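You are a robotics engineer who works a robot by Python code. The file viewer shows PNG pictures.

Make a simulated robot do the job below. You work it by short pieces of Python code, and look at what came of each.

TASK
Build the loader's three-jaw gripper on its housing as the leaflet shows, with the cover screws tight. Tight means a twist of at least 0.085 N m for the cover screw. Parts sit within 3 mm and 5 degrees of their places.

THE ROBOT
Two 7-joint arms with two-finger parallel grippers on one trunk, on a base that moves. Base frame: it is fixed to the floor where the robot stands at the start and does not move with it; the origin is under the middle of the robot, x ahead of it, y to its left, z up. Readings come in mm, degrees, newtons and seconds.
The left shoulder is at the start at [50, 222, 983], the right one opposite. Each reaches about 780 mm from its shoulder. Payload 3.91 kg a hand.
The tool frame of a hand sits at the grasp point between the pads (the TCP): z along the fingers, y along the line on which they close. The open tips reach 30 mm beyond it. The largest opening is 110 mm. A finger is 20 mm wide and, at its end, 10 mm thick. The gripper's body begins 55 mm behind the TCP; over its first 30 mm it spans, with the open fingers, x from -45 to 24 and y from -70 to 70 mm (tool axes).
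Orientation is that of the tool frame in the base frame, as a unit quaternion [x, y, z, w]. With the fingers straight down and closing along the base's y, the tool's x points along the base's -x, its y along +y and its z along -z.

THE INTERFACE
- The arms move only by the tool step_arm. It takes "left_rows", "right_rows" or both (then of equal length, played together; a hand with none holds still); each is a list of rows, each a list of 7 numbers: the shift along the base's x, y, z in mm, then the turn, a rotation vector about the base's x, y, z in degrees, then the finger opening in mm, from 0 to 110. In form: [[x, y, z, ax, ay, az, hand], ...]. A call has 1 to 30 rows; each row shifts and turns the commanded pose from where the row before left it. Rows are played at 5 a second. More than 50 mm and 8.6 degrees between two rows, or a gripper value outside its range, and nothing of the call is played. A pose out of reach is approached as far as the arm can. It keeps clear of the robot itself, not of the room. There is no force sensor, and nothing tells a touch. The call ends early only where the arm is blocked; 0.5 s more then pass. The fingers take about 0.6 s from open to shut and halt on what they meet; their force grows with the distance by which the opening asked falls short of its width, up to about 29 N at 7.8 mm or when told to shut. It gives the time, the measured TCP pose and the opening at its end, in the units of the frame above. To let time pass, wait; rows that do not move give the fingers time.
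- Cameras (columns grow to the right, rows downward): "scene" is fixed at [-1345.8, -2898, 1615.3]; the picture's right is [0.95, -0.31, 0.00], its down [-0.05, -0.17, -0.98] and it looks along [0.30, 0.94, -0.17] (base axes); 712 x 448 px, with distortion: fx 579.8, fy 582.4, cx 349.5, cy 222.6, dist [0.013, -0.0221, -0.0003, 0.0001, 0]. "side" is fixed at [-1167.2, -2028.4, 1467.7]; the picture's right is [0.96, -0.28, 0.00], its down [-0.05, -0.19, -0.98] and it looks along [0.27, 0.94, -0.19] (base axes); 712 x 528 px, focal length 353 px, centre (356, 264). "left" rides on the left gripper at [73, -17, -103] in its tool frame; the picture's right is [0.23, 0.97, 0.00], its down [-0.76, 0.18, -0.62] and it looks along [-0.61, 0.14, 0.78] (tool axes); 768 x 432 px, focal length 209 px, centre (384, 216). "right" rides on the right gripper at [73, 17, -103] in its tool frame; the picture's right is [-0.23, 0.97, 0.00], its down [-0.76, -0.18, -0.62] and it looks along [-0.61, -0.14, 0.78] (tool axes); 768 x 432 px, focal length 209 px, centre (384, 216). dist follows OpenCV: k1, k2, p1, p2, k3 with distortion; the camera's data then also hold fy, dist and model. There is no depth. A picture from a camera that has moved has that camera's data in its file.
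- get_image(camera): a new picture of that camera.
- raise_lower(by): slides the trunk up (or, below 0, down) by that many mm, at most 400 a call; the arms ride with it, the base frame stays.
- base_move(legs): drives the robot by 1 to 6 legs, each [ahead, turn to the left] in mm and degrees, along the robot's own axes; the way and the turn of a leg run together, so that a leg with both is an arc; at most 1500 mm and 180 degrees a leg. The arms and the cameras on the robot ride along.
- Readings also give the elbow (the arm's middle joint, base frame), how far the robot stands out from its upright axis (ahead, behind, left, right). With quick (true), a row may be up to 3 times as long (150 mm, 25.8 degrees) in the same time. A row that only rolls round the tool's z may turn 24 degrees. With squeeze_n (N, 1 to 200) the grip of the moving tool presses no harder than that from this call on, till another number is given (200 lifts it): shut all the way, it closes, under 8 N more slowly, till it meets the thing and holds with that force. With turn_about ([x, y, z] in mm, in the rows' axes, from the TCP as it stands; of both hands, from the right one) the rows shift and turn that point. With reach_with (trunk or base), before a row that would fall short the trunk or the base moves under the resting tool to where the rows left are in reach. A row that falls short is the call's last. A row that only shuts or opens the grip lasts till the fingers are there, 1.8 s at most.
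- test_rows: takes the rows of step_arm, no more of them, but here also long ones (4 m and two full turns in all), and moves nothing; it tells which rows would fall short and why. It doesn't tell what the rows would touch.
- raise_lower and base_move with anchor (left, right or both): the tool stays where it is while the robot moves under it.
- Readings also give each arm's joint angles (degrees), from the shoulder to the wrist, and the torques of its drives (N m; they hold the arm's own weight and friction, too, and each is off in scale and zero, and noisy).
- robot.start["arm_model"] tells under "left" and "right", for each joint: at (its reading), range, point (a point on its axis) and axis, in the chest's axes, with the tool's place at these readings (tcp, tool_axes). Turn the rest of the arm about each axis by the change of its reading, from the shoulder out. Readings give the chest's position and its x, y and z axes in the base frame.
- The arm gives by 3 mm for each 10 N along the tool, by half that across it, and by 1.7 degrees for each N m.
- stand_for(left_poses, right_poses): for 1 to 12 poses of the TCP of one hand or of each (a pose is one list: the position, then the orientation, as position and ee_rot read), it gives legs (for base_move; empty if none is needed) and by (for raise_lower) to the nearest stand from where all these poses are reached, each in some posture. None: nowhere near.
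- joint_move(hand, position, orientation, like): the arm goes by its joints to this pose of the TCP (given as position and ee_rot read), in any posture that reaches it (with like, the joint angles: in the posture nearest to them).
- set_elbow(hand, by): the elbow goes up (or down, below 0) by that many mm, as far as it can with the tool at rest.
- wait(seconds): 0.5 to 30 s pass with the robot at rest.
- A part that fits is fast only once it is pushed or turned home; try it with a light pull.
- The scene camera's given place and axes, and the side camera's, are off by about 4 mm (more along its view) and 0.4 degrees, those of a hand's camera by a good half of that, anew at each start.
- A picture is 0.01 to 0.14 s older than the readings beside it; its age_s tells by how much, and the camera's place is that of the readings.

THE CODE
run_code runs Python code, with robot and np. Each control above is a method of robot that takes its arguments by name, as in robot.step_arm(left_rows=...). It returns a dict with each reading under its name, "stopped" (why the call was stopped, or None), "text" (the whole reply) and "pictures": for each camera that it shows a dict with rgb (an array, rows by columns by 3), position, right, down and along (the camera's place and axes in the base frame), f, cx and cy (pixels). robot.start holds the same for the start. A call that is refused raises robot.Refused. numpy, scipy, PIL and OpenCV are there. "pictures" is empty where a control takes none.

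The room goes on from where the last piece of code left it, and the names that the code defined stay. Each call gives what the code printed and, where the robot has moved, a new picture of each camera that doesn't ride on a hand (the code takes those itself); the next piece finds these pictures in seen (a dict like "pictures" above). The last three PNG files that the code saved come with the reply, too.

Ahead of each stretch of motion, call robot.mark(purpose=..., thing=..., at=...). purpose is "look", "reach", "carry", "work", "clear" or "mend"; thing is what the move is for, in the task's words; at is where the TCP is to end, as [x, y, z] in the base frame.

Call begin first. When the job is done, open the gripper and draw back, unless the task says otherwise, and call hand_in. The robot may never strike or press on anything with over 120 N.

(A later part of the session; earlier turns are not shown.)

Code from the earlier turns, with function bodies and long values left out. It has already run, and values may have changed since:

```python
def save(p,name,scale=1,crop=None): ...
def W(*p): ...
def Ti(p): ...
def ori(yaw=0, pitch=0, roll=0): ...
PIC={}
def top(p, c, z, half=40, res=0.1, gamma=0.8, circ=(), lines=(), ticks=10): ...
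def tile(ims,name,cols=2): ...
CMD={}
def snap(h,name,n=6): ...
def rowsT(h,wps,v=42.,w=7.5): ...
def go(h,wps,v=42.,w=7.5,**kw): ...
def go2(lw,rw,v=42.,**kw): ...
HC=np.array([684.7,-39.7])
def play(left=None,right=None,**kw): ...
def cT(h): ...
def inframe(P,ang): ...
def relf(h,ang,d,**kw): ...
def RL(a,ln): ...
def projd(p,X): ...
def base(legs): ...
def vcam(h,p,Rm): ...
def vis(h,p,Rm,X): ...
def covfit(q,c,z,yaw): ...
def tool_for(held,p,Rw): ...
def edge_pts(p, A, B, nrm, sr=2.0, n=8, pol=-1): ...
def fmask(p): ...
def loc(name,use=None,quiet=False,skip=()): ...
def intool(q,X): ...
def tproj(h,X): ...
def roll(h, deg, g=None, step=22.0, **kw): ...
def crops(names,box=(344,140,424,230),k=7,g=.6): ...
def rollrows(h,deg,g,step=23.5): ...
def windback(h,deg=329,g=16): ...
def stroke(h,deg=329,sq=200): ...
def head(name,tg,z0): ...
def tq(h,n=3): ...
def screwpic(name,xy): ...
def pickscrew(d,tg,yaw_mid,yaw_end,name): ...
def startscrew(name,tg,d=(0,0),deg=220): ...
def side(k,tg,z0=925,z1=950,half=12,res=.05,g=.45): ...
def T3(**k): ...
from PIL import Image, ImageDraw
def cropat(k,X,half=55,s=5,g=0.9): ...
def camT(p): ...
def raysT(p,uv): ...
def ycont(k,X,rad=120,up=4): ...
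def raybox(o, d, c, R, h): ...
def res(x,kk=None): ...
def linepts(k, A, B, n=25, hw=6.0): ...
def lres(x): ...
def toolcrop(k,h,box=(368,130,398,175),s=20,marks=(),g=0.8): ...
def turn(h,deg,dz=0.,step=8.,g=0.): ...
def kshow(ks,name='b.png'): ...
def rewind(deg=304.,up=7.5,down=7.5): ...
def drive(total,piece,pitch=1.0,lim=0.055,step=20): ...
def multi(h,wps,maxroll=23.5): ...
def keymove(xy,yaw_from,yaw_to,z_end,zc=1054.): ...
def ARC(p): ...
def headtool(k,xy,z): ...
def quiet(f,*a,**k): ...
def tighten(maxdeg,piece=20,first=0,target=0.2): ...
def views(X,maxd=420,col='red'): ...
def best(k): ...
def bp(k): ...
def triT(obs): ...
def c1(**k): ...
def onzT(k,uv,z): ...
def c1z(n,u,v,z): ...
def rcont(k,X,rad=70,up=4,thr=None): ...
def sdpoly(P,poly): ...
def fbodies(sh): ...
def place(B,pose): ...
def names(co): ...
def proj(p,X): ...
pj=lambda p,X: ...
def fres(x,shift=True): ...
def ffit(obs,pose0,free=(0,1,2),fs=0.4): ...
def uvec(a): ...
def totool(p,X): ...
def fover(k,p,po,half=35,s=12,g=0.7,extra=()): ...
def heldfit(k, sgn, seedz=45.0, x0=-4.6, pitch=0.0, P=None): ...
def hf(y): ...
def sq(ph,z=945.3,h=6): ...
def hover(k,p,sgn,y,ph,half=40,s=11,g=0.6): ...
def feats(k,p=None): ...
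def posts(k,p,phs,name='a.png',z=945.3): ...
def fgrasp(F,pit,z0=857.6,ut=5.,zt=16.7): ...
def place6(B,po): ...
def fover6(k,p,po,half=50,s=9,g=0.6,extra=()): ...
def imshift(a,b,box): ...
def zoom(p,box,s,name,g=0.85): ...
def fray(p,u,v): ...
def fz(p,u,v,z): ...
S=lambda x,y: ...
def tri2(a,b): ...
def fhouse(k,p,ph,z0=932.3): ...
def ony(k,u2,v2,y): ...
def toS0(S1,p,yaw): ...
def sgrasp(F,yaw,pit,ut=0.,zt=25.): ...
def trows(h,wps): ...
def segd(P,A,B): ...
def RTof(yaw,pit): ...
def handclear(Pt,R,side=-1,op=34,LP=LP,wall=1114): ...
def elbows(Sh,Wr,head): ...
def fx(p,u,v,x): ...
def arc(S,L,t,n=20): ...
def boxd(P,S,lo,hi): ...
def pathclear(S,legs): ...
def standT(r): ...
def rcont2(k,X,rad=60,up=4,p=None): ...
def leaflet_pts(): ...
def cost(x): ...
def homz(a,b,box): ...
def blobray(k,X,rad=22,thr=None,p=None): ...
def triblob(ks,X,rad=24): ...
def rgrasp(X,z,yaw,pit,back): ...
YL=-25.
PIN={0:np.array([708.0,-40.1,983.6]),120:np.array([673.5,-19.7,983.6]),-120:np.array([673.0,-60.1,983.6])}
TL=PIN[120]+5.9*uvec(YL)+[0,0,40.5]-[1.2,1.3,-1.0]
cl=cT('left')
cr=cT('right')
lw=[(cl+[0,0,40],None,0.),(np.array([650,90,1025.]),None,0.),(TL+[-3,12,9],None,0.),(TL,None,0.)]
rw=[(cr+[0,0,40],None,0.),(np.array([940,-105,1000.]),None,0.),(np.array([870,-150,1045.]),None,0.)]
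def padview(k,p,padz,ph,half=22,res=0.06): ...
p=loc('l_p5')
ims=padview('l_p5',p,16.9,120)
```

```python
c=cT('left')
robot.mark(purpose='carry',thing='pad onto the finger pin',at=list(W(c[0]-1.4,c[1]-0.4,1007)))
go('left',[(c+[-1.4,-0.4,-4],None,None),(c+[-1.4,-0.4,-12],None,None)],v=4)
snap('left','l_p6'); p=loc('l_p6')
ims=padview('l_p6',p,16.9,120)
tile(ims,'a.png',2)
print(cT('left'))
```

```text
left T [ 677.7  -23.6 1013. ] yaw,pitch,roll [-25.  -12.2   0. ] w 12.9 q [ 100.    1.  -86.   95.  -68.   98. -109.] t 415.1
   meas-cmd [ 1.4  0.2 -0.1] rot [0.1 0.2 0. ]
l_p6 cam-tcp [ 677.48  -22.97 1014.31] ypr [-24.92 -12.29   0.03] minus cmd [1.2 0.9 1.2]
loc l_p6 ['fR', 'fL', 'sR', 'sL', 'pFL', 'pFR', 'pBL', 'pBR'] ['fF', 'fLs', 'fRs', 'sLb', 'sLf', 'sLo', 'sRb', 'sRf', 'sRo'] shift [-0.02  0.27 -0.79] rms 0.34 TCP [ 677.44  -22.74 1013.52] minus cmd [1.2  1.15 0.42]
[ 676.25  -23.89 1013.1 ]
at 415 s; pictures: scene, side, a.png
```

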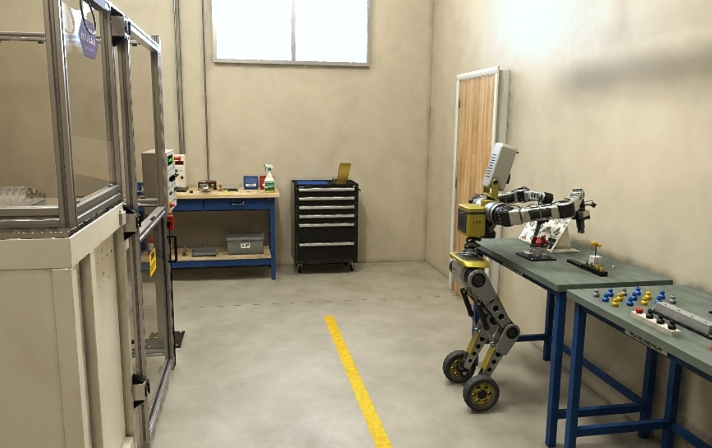

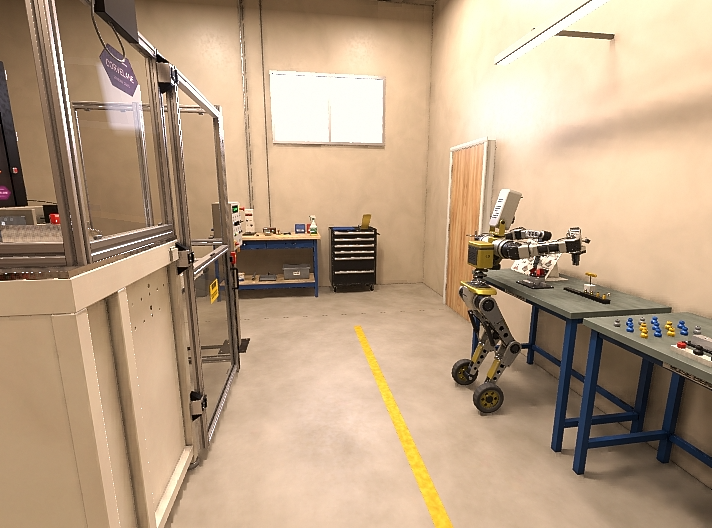

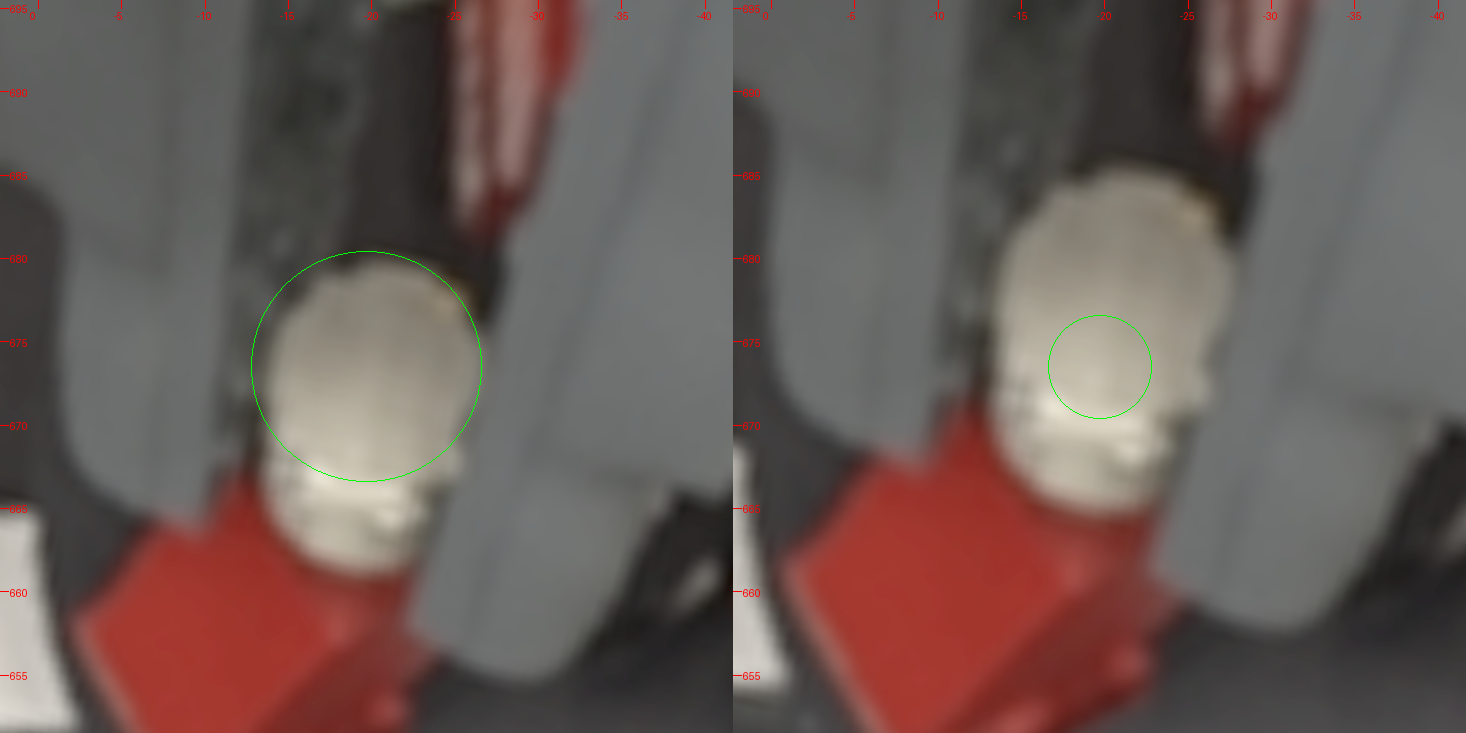

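```python
c=cT('left')
go('left',[(c+[0.3,0.3,-4],None,None)],v=4)
snap('left','l_p7'); p=loc('l_p7')
ims=padview('l_p7',p,16.9,120)
tile(ims,'a.png',2)
print(cT('left'))
```

```text
left T [ 678.5  -22.9 1012.3] yaw,pitch,roll [-25.  -12.2   0. ] w 12.9 q [ 100.    1.  -86.   95.  -68.   98. -109.] t 415.8
   meas-cmd [2.  0.7 3.2] rot [0.1 0.2 0. ]
l_p7 cam-tcp [ 678.52  -22.49 1011.97] ypr [-24.82 -12.19  -0.06] minus cmd [2.  1.1 2.9]
loc l_p7 ['fR', 'fL', 'sR', 'sL', 'pFL', 'pFR', 'pBR'] ['fF', 'fLs', 'fRs', 'sLb', 'sLf', 'sLo', 'sRb', 'sRf', 'sRo'] shift [-0.31 -0.21 -0.86] rms 0.34 TCP [ 678.18  -22.83 1011.11] minus cmd [1.63 0.76 2.01]
[ 676.55  -23.59 1009.1 ]
at 416 s; pictures: scene, side, a.png
```

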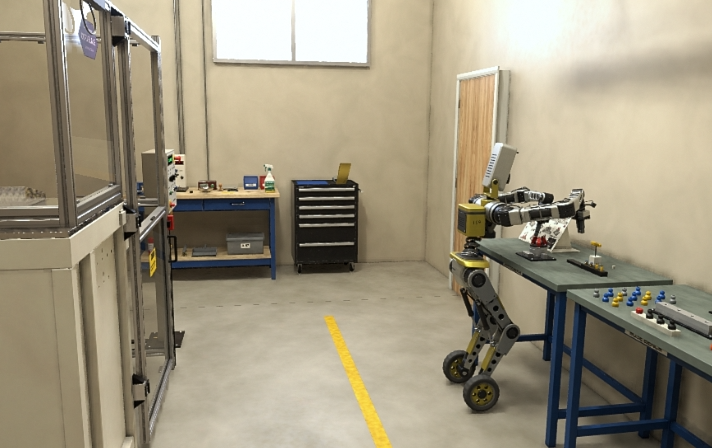

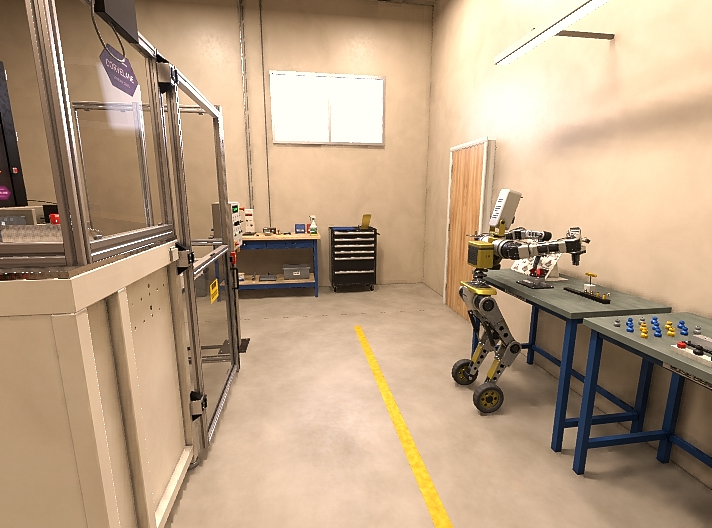

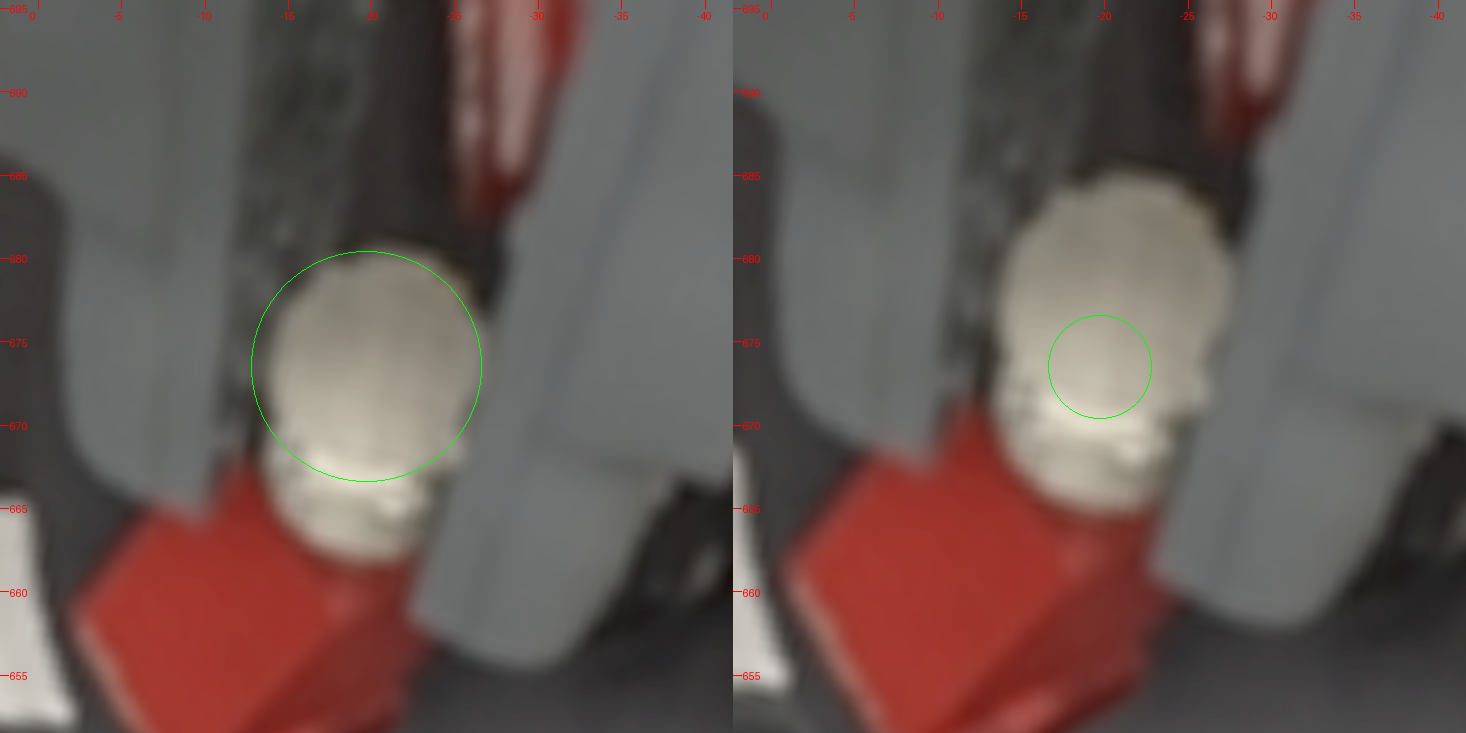

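```python
c=cT('left')
robot.mark(purpose='work',thing='press the pad home on its pin',at=list(W(c[0],c[1],1006.5)))
go('left',[(c+[0,0.2,-4.5],None,None)],v=2.5)
snap('left','l_p8'); p=loc('l_p8')
ims=padview('l_p8',p,16.9,120)
tile(ims,'a.png',2)
print(cT('left'))
```

```text
left T [ 677.7  -22.9 1007.1] yaw,pitch,roll [-25.  -12.1  -0.2] w 12.9 q [ 100.    2.  -86.   95.  -68.   97. -109.] t 416.5
   meas-cmd [1.1 0.5 2.5] rot [-0.1  0.2  0.1]
l_p8 cam-tcp [ 677.29  -22.45 1006.04] ypr [-25.02 -12.21  -0.1 ] minus cmd [0.7 0.9 1.4]
loc l_p8 ['fR', 'fL', 'sR', 'sL', 'pFL', 'pFR'] ['fF', 'fLs', 'fRs', 'sLb', 'sLf', 'sLo', 'sRb', 'sRf', 'sRo'] shift [0.86 0.08 0.58] rms 0.34 TCP [ 678.19  -22.46 1006.65] minus cmd [1.64 0.93 2.05]
[ 676.55  -23.39 1004.6 ]
at 416 s; pictures: scene, side, a.png
```

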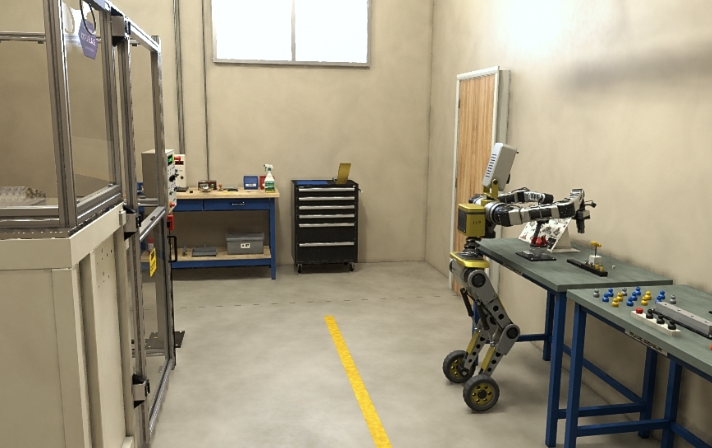

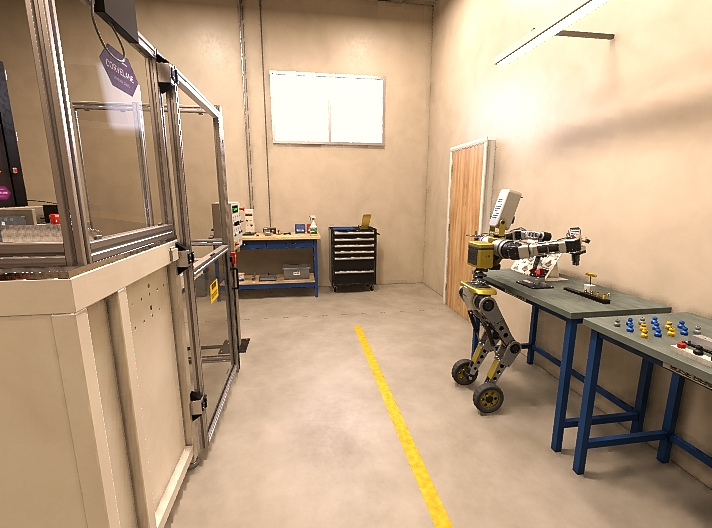

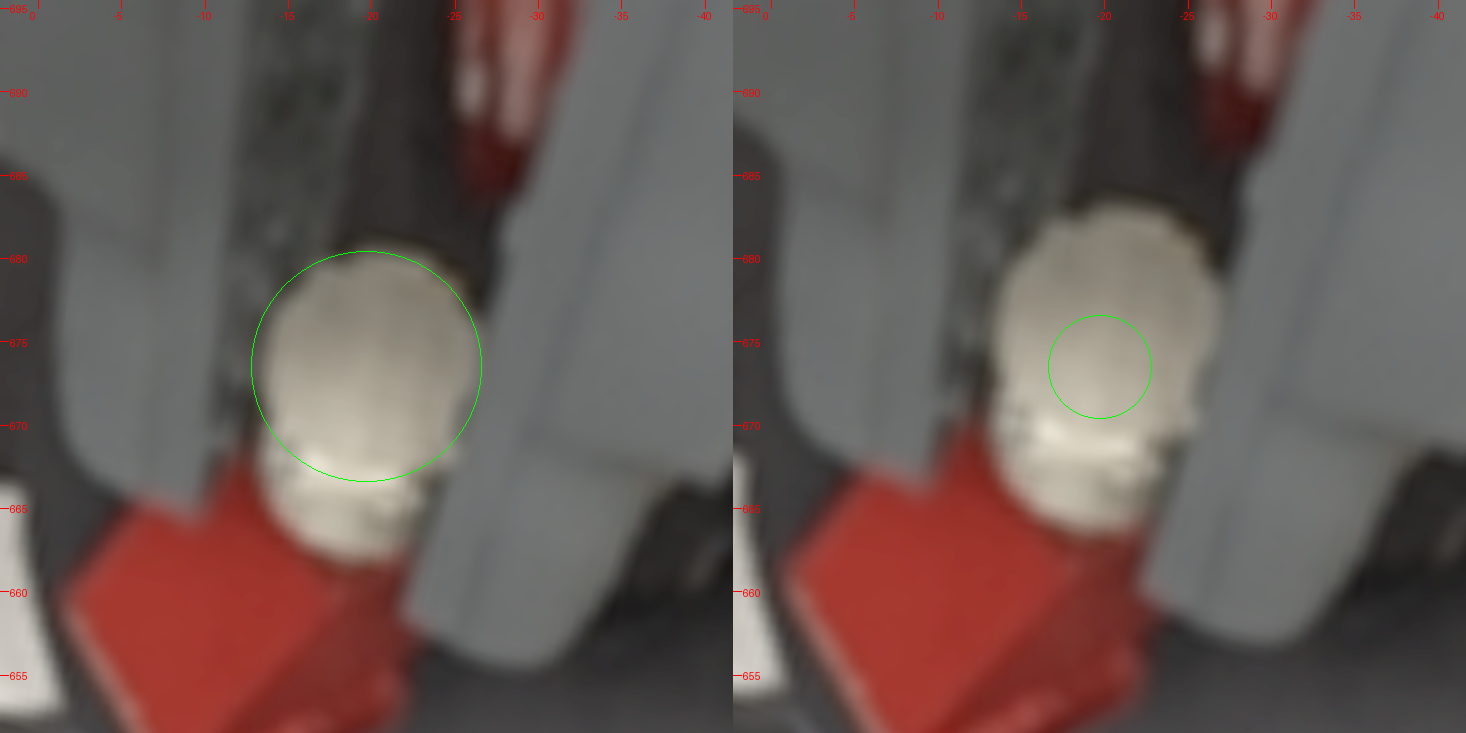

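```python
c=cT('left')
go('left',[(c+[0,0,-4],None,None)],v=2.5)
snap('left','l_p9'); p=loc('l_p9')
tile([toolcrop(k,'left',box=(360,160,410,210),s=12) for k in ('l_p5','l_p8','l_p9')],'a.png',3)
print(cT('left'))
```

```text
left T [ 677.4  -22.4 1007.3] yaw,pitch,roll [-25.  -12.1  -0.2] w 12.9 q [ 100.    1.  -86.   95.  -68.   97. -109.] t 417.2
   meas-cmd [0.9 1.  6.7] rot [-0.1  0.2  0.1]
l_p9 cam-tcp [ 677.91  -22.81 1007.69] ypr [-24.83 -12.19  -0.01] minus cmd [1.4 0.6 7.1]
loc l_p9 ['fR', 'fL', 'sR', 'sL', 'pFL', 'pFR', 'pBR'] ['fF', 'fLs', 'fRs', 'sLb', 'sLf', 'sLo', 'sRb', 'sRf', 'sRo'] shift [-0.02 -0.16 -1.11] rms 0.35 TCP [ 677.9   -23.12 1006.59] minus cmd [1.35 0.27 5.99]
[ 676.55  -23.39 1000.6 ]
at 417 s; pictures: scene, side, a.png
```

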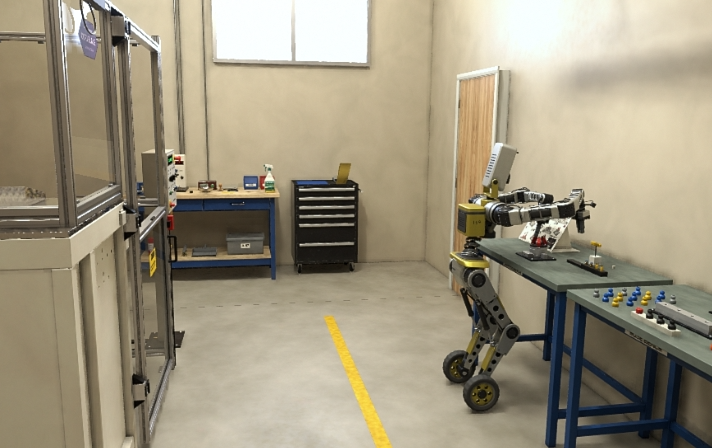

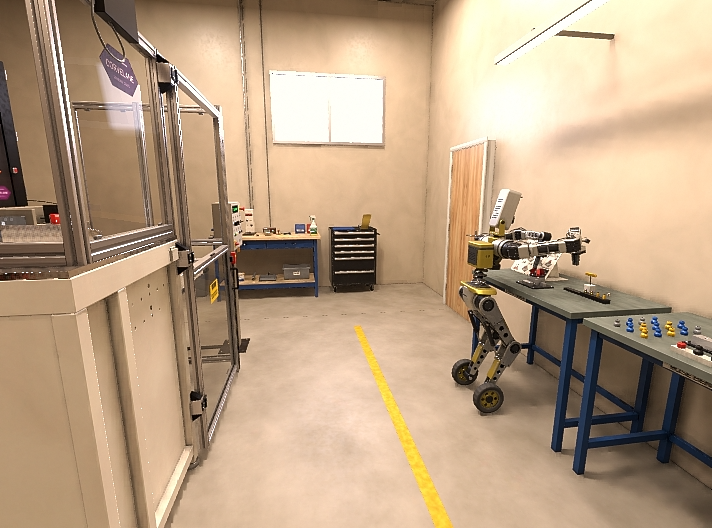

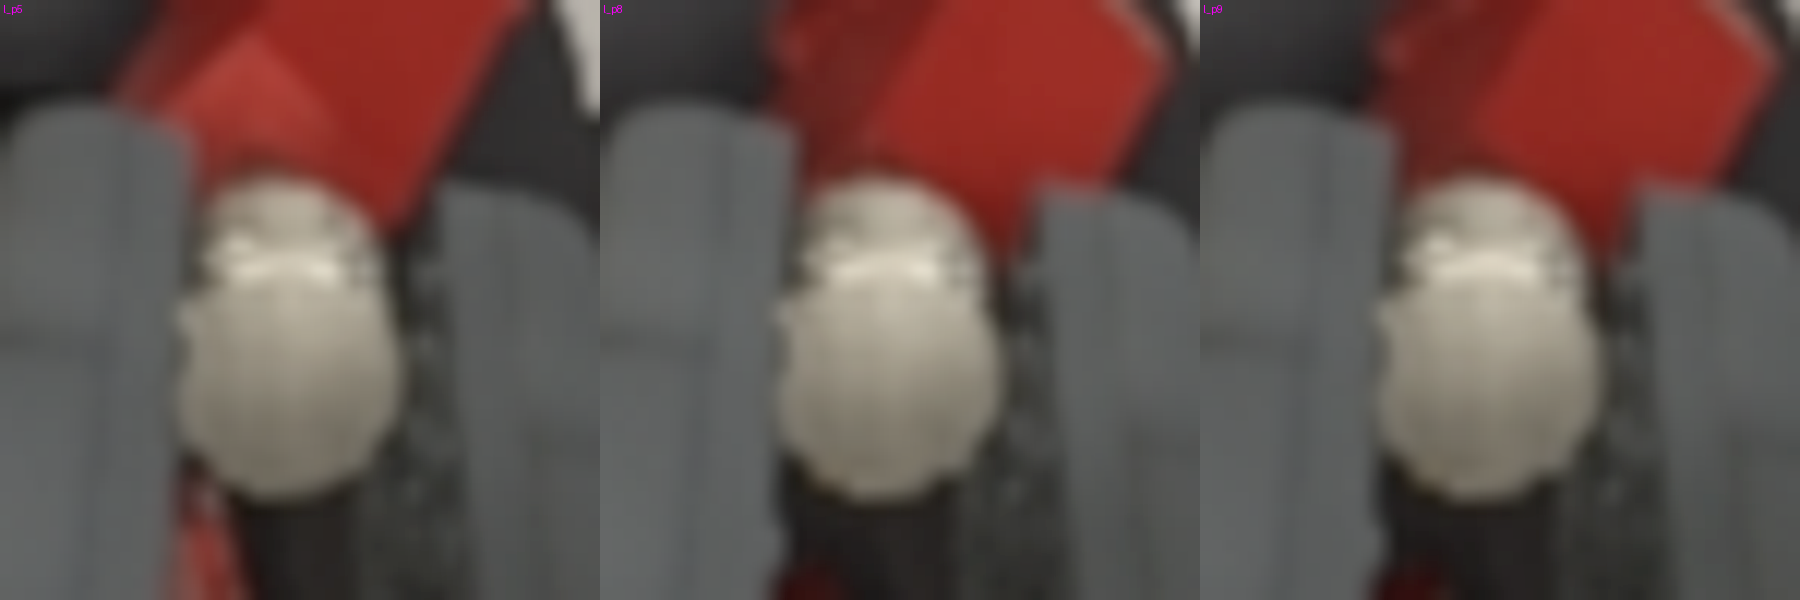

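```python
c=cT('left')
robot.mark(purpose='work',thing='light pull on the pad',at=list(W(c[0],c[1],1009)))
go('left',[([c[0],c[1],1009.0],None,None)],v=4.5)
snap('left','l_p10'); p=loc('l_p10')
print(cT('left'))
```

```text
left T [ 676.8  -22.4 1006.5] yaw,pitch,roll [-25.  -12.2  -0.1] w 12.9 q [ 100.    2.  -86.   95.  -68.   97. -109.] t 418.1
   meas-cmd [ 0.3  1.  -2.5] rot [0.  0.2 0. ]
l_p10 cam-tcp [ 678.61  -23.14 1007.99] ypr [-24.87 -12.22   0.11] minus cmd [ 2.1  0.3 -1. ]
loc l_p10 ['fR', 'fL', 'sR', 'sL', 'pFL', 'pFR', 'pBL', 'pBR'] ['fF', 'fLs', 'fRs', 'sLb', 'sLf', 'sLo', 'sRb', 'sRf', 'sRo'] shift [-0.36  0.92 -0.79] rms 0.39 TCP [ 678.26  -22.31 1007.21] minus cmd [ 1.71  1.08 -1.79]
[ 676.55  -23.39 1009.  ]
at 418 s; pictures: scene, side
```

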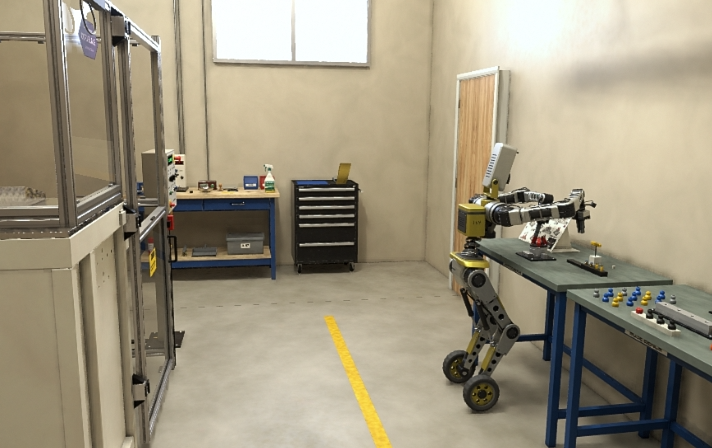

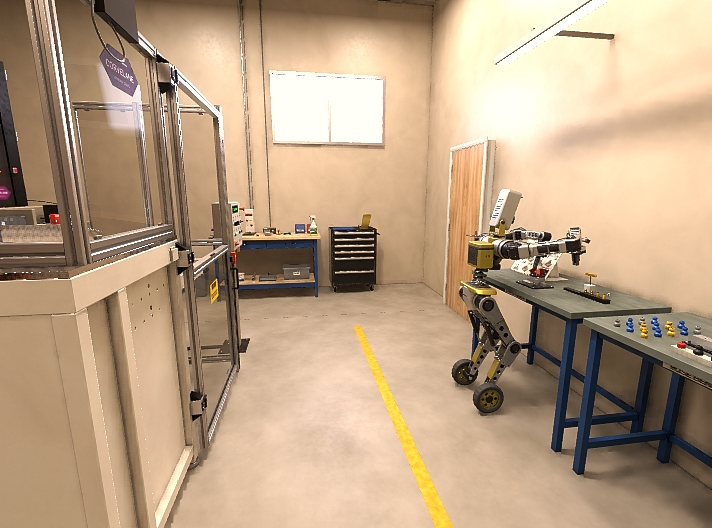

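```python
yaw=-170
tgt=np.array([*(PIN[-120][:2]+5.7*np.array(uvec(yaw))[:2]-[1.5,0]),1030.])
print(tgt)
trows('right',[(tgt+[30,-10,10],None,None),(tgt,None,None)])
c=cT('left')
trows('left',[(c+[0,0,36],None,26),([620,230,1060],ori(-25,-5),26)])
```

```text
[ 665.89  -61.09 1030.  ]
at 418 s; pictures: scene, side
```

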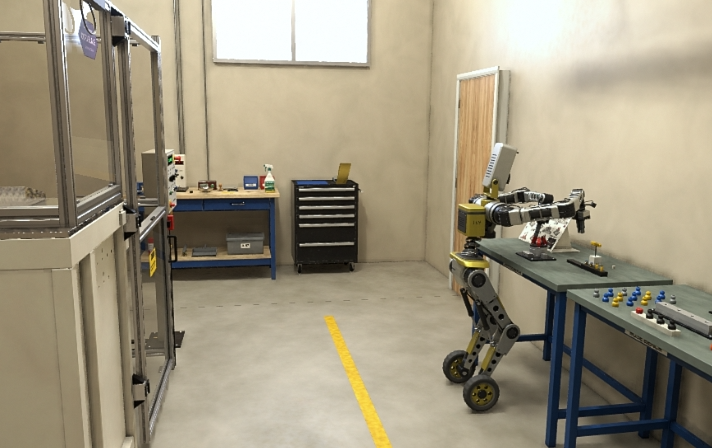

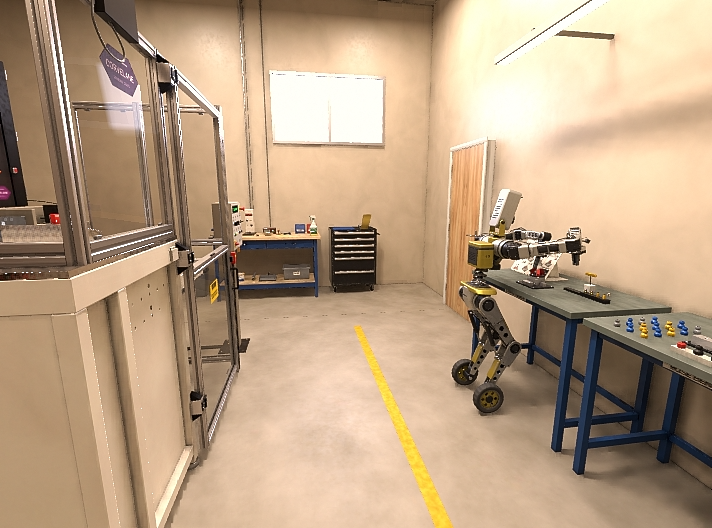

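```python
print(trows('right',[(tgt+[30,-10,10],None,None),(tgt,None,None)]))
print(trows('left',[(c+[0,0,36],None,26),([620,230,1060],ori(-25,-5),26)]))
print(CMD['right'][2] if len(CMD['right'])>2 else None)
robot.mark(purpose='clear',thing='pad',at=list(W(c[0],c[1],1045)))
play(left=[[0,0,-1,0,0,0,26]])
go('left',[([c[0],c[1],1045],None,26)],v=20)
snap('left','l_p11'); p=loc('l_p11')
tile([cropat('l_p11',PIN[120],45,8),top(p,HC[:2],990,half=50,res=0.14,ticks=10)],'a.png',2)
```

```text
right hand would fall short: row 1 (row 1: the arm would meet the other arm; short by 118.0 mm and 0.0 degrees; the last pose is in reach with the trunk moved by -250.0 mm; with reach_with the robot looks for a place from which the rows are in reach)
every row is in reach
None
left T [ 676.9  -22.3 1006.9] yaw,pitch,roll [-25.  -12.2  -0.1] w 26.0 q [ 100.    2.  -86.   95.  -68.   97. -109.] t 418.7
   meas-cmd [ 0.4  1.1 -1.1] rot [0.  0.2 0. ]
left T [ 678.2  -23.  1044.7] yaw,pitch,roll [-25.  -12.1  -0. ] w 26.0 q [ 103.    1.  -83.   93.  -65.  101. -109.] t 419.6
   meas-cmd [ 1.7  0.4 -0.3] rot [-0.   0.1  0. ]
l_p11 cam-tcp [ 678.18  -22.34 1044.58] ypr [-24.74 -12.12   0.08] minus cmd [ 1.6  1.1 -0.4]
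loc l_p11 ['fR', 'fL', 'sR', 'sL', 'pFL', 'pFR', 'pBL', 'pBR'] ['fF', 'fLs', 'fRs', 'sLb', 'sLf', 'sLo', 'sRb', 'sRf', 'sRo'] shift [ 0.02 -0.21 -0.38] rms 0.47 TCP [ 678.19  -22.85 1044.21] minus cmd [ 1.65  0.54 -0.79]
at 420 s; pictures: scene, side, a.png
```

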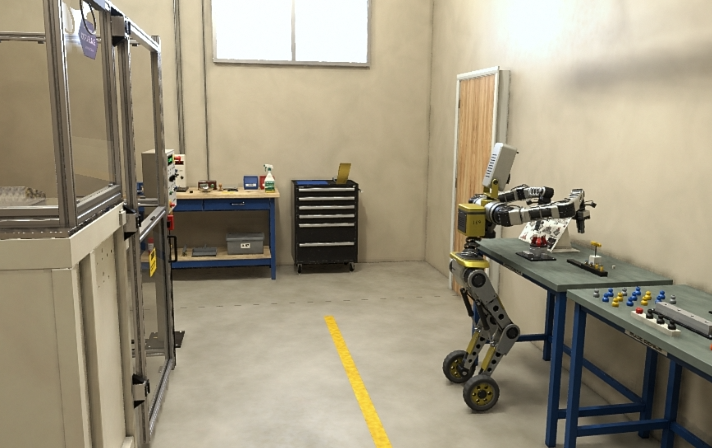

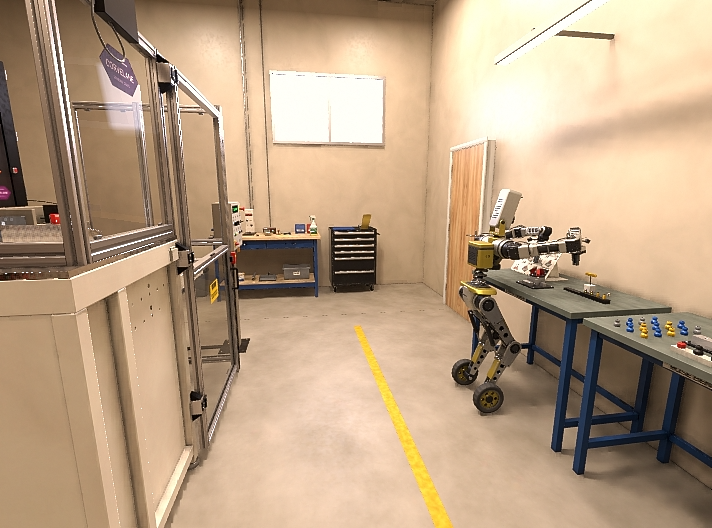

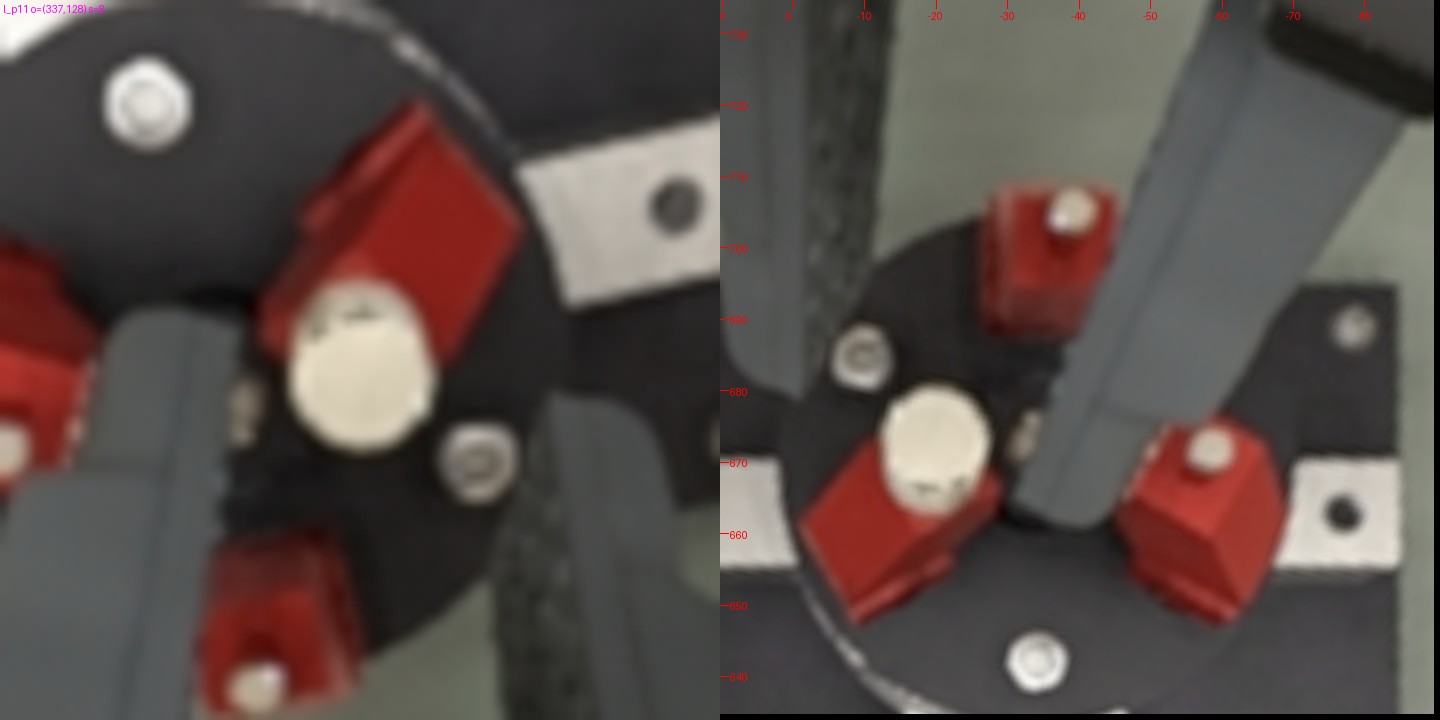

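```python
a=rowsT('left',[([620,230,1060],ori(-25,-5),26)])
b=rowsT('right',[(tgt+[30,-10,10],None,None),(tgt,None,None)])
b=[[0]*6+[b[0][6]]]*2+b
n=max(len(a),len(b)); a=a+[[0]*6+[26]]*(n-len(a)); b=b+[[0]*6+[b[0][6]]]*(n-len(b))
t=robot.test_rows(left_rows=a,right_rows=b)['text']; print(t,n,b[0])
if 'every row is in reach' in t:
    robot.mark(purpose='carry',thing='pad onto the finger pin',at=list(W(*tgt)))
    play(left=a,right=b)
    snap('right','r_p5'); p=loc('r_p5')
    tile(padview('r_p5',p,16.9,-120),'a.png',2); save(PIC['r_p5'],'b.png',2)
```

```text
every row is in reach 9 [0, 0, 0, 0, 0, 0, 0.0]
left T [ 619.1  230.7 1059. ] yaw,pitch,roll [-24.8  -5.3   0. ] w 26.0 q [ 105.   56.  -72.  138.  -57.  106. -117.] t 421.8
right T [ 666.   -58.9 1029.6] yaw,pitch,roll [-170.1  -11.7   -0.1] w 13.2 q [111.  39. -86. 136. -78.  89.  87.] t 421.8
   meas-cmd [-0.9  0.7 -1. ] rot [0.1 0.2 0.2]
   meas-cmd [ 0.1  2.2 -0.4] rot [ 0.   0.3 -0.1]
r_p5 cam-tcp [ 665.33  -58.12 1030.58] ypr [-170.16  -11.77   -0.12] minus cmd [-0.6  3.   0.6]
loc r_p5 ['sR', 'sL', 'pFL', 'pFR', 'pBL', 'pBR'] ['sLb', 'sLf', 'sLo', 'sRb', 'sRf', 'sRo'] shift [ 0.44 -1.19 -1.81] rms 0.53 TCP [ 666.3   -59.35 1028.53] minus cmd [ 0.42  1.74 -1.47]
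at 422 s; pictures: scene, side, a.png, b.png
```

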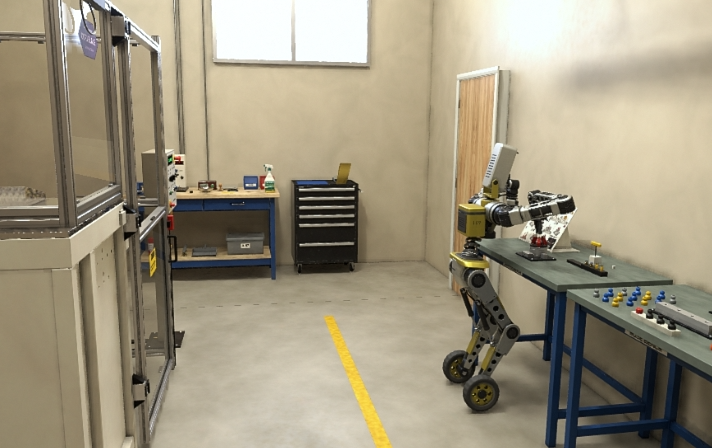

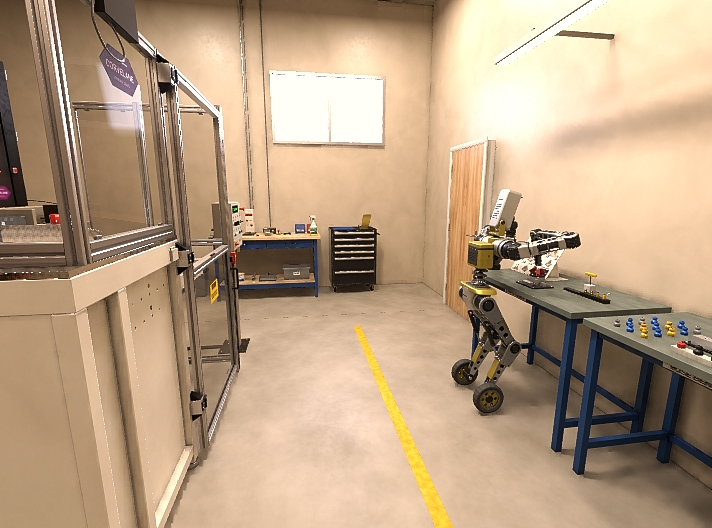

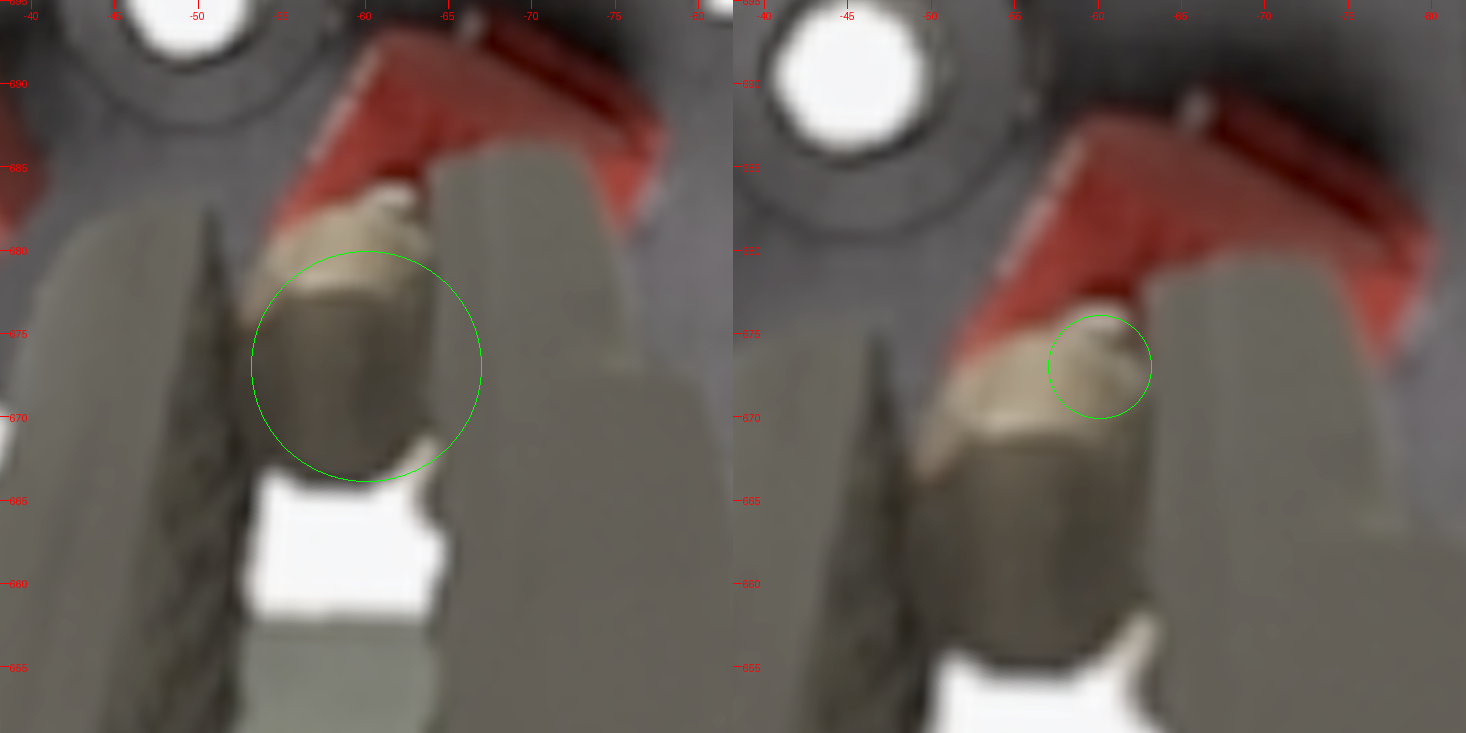

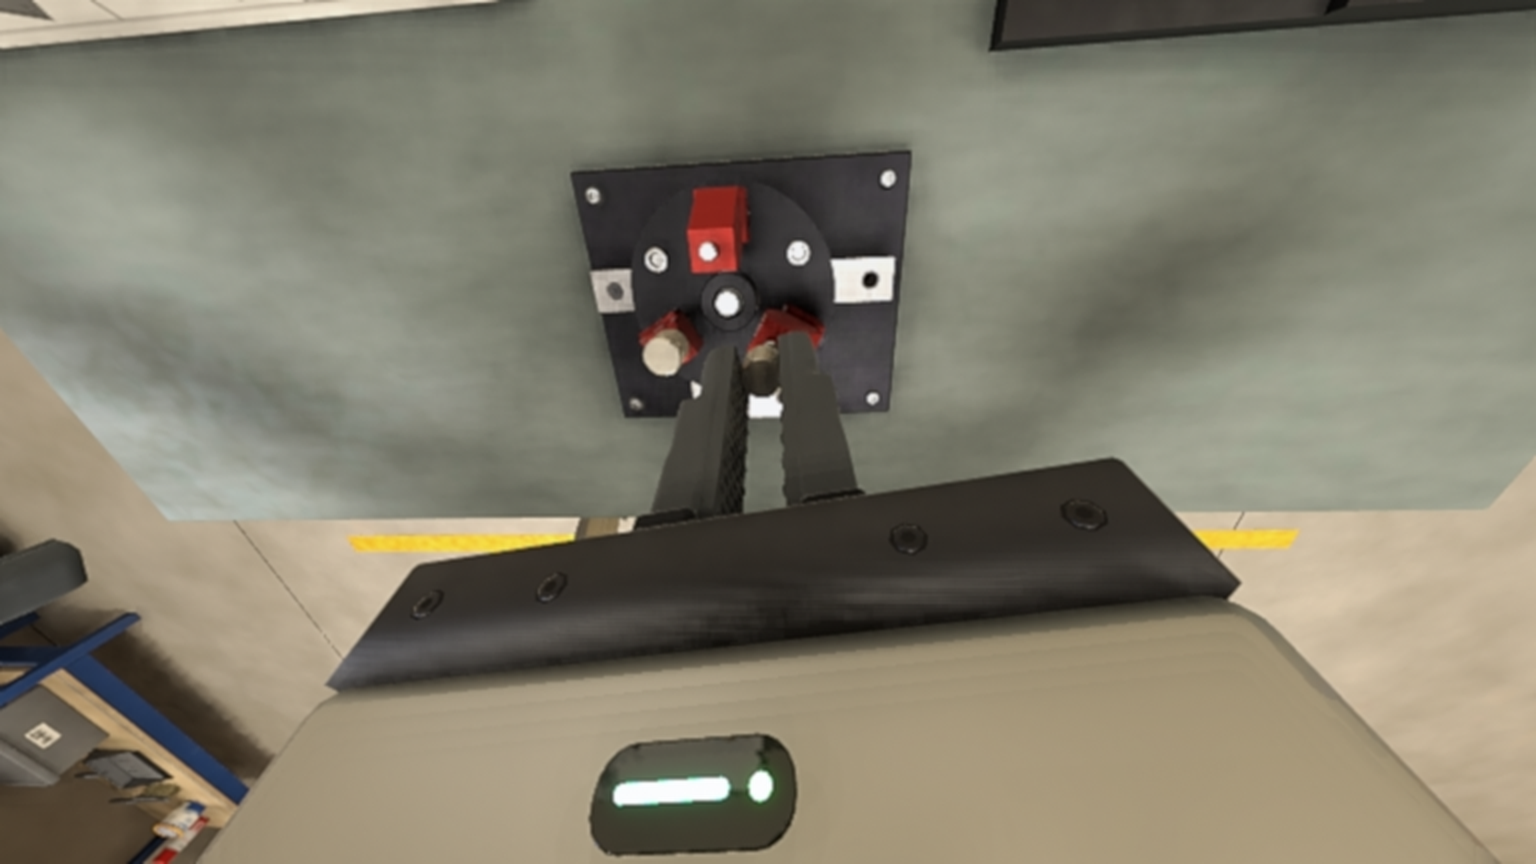

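```python
c=cT('right')
robot.mark(purpose='carry',thing='pad onto the finger pin',at=list(W(c[0]+1.2,c[1]-1.6,1008)))
go('right',[(c+[1.2,-1.6,-6],None,None),(c+[1.2,-1.6,-16],None,None)],v=5)
snap('right','r_p6'); p=loc('r_p6')
tile(padview('r_p6',p,16.9,-120),'a.png',2); print(cT('right'))
```

```text
right T [ 667.8  -60.6 1015.2] yaw,pitch,roll [-170.1  -11.7   -0.2] w 13.2 q [109.  39. -88. 137. -82.  88.  88.] t 423.3
   meas-cmd [0.7 2.1 1.2] rot [ 0.2  0.3 -0.1]
r_p6 cam-tcp [ 667.07  -59.5  1015.51] ypr [-170.03  -11.86   -0.13] minus cmd [-0.   3.2  1.5]
loc r_p6 ['sR', 'sL', 'pFL', 'pFR', 'pBL', 'pBR'] ['sLb', 'sLf', 'sLo', 'sRb', 'sRf', 'sRo'] shift [ 0.92 -0.24 -0.92] rms 0.55 TCP [ 668.15  -60.12 1014.48] minus cmd [1.07 2.57 0.48]
[ 667.09  -62.69 1014.  ]
at 423 s; pictures: scene, side, a.png
```

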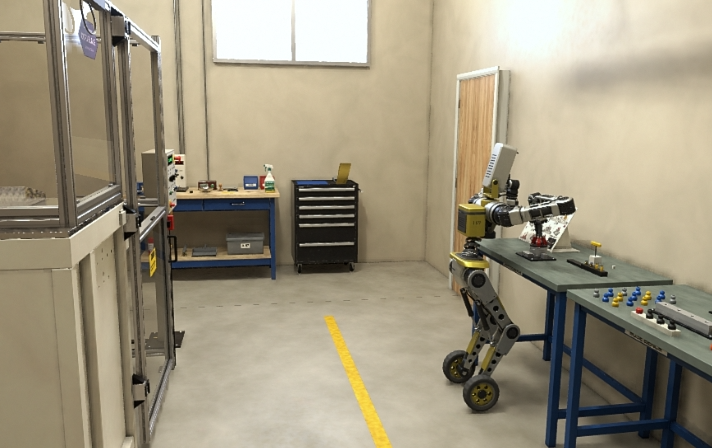

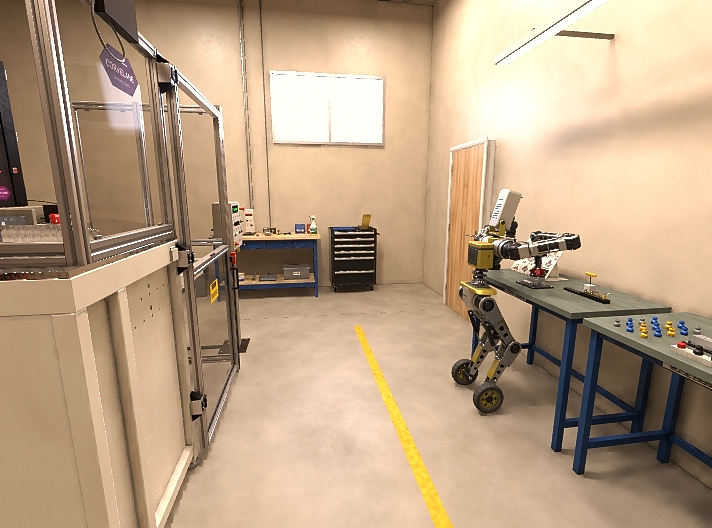

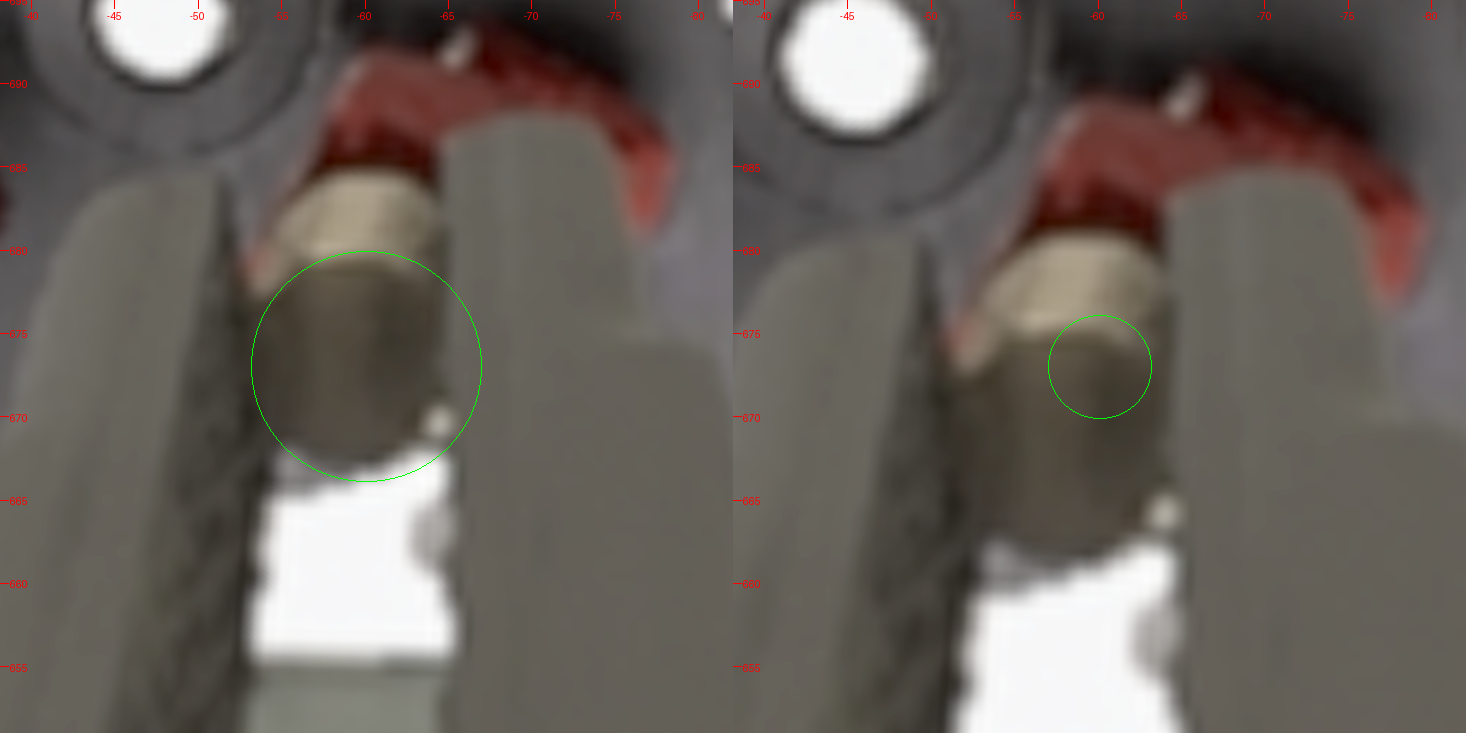

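```python
c=cT('right')
robot.mark(purpose='work',thing='press the pad home on its pin',at=list(W(c[0],c[1],1006.5)))
go('right',[(c+[-0.5,-0.6,-1.5],None,None),(c+[-0.5,-0.6,-5.5],None,None)],v=2.5)
snap('right','r_p7'); p=loc('r_p7')
tile(padview('r_p7',p,16.9,-120),'a.png',2); print(cT('right'))
```

```text
right T [ 666.8  -61.8 1011.9] yaw,pitch,roll [-170.1  -12.1   -0.2] w 13.2 q [108.  40. -88. 138. -82.  88.  88.] t 424.2
   meas-cmd [0.2 1.5 3.4] rot [ 0.2 -0.  -0.1]
r_p7 cam-tcp [ 666.81  -60.56 1012.25] ypr [-170.14  -12.11   -0.34] minus cmd [0.2 2.7 3.8]
loc r_p7 ['sR', 'sL', 'pFR', 'pBL', 'pBR'] ['sLb', 'sLf', 'sLo', 'sRb', 'sRf', 'sRo'] shift [ 1.3  -0.69 -1.31] rms 0.52 TCP [ 668.15  -61.32 1010.91] minus cmd [1.56 1.97 2.41]
[ 666.59  -63.29 1008.5 ]
at 424 s; pictures: scene, side, a.png
```

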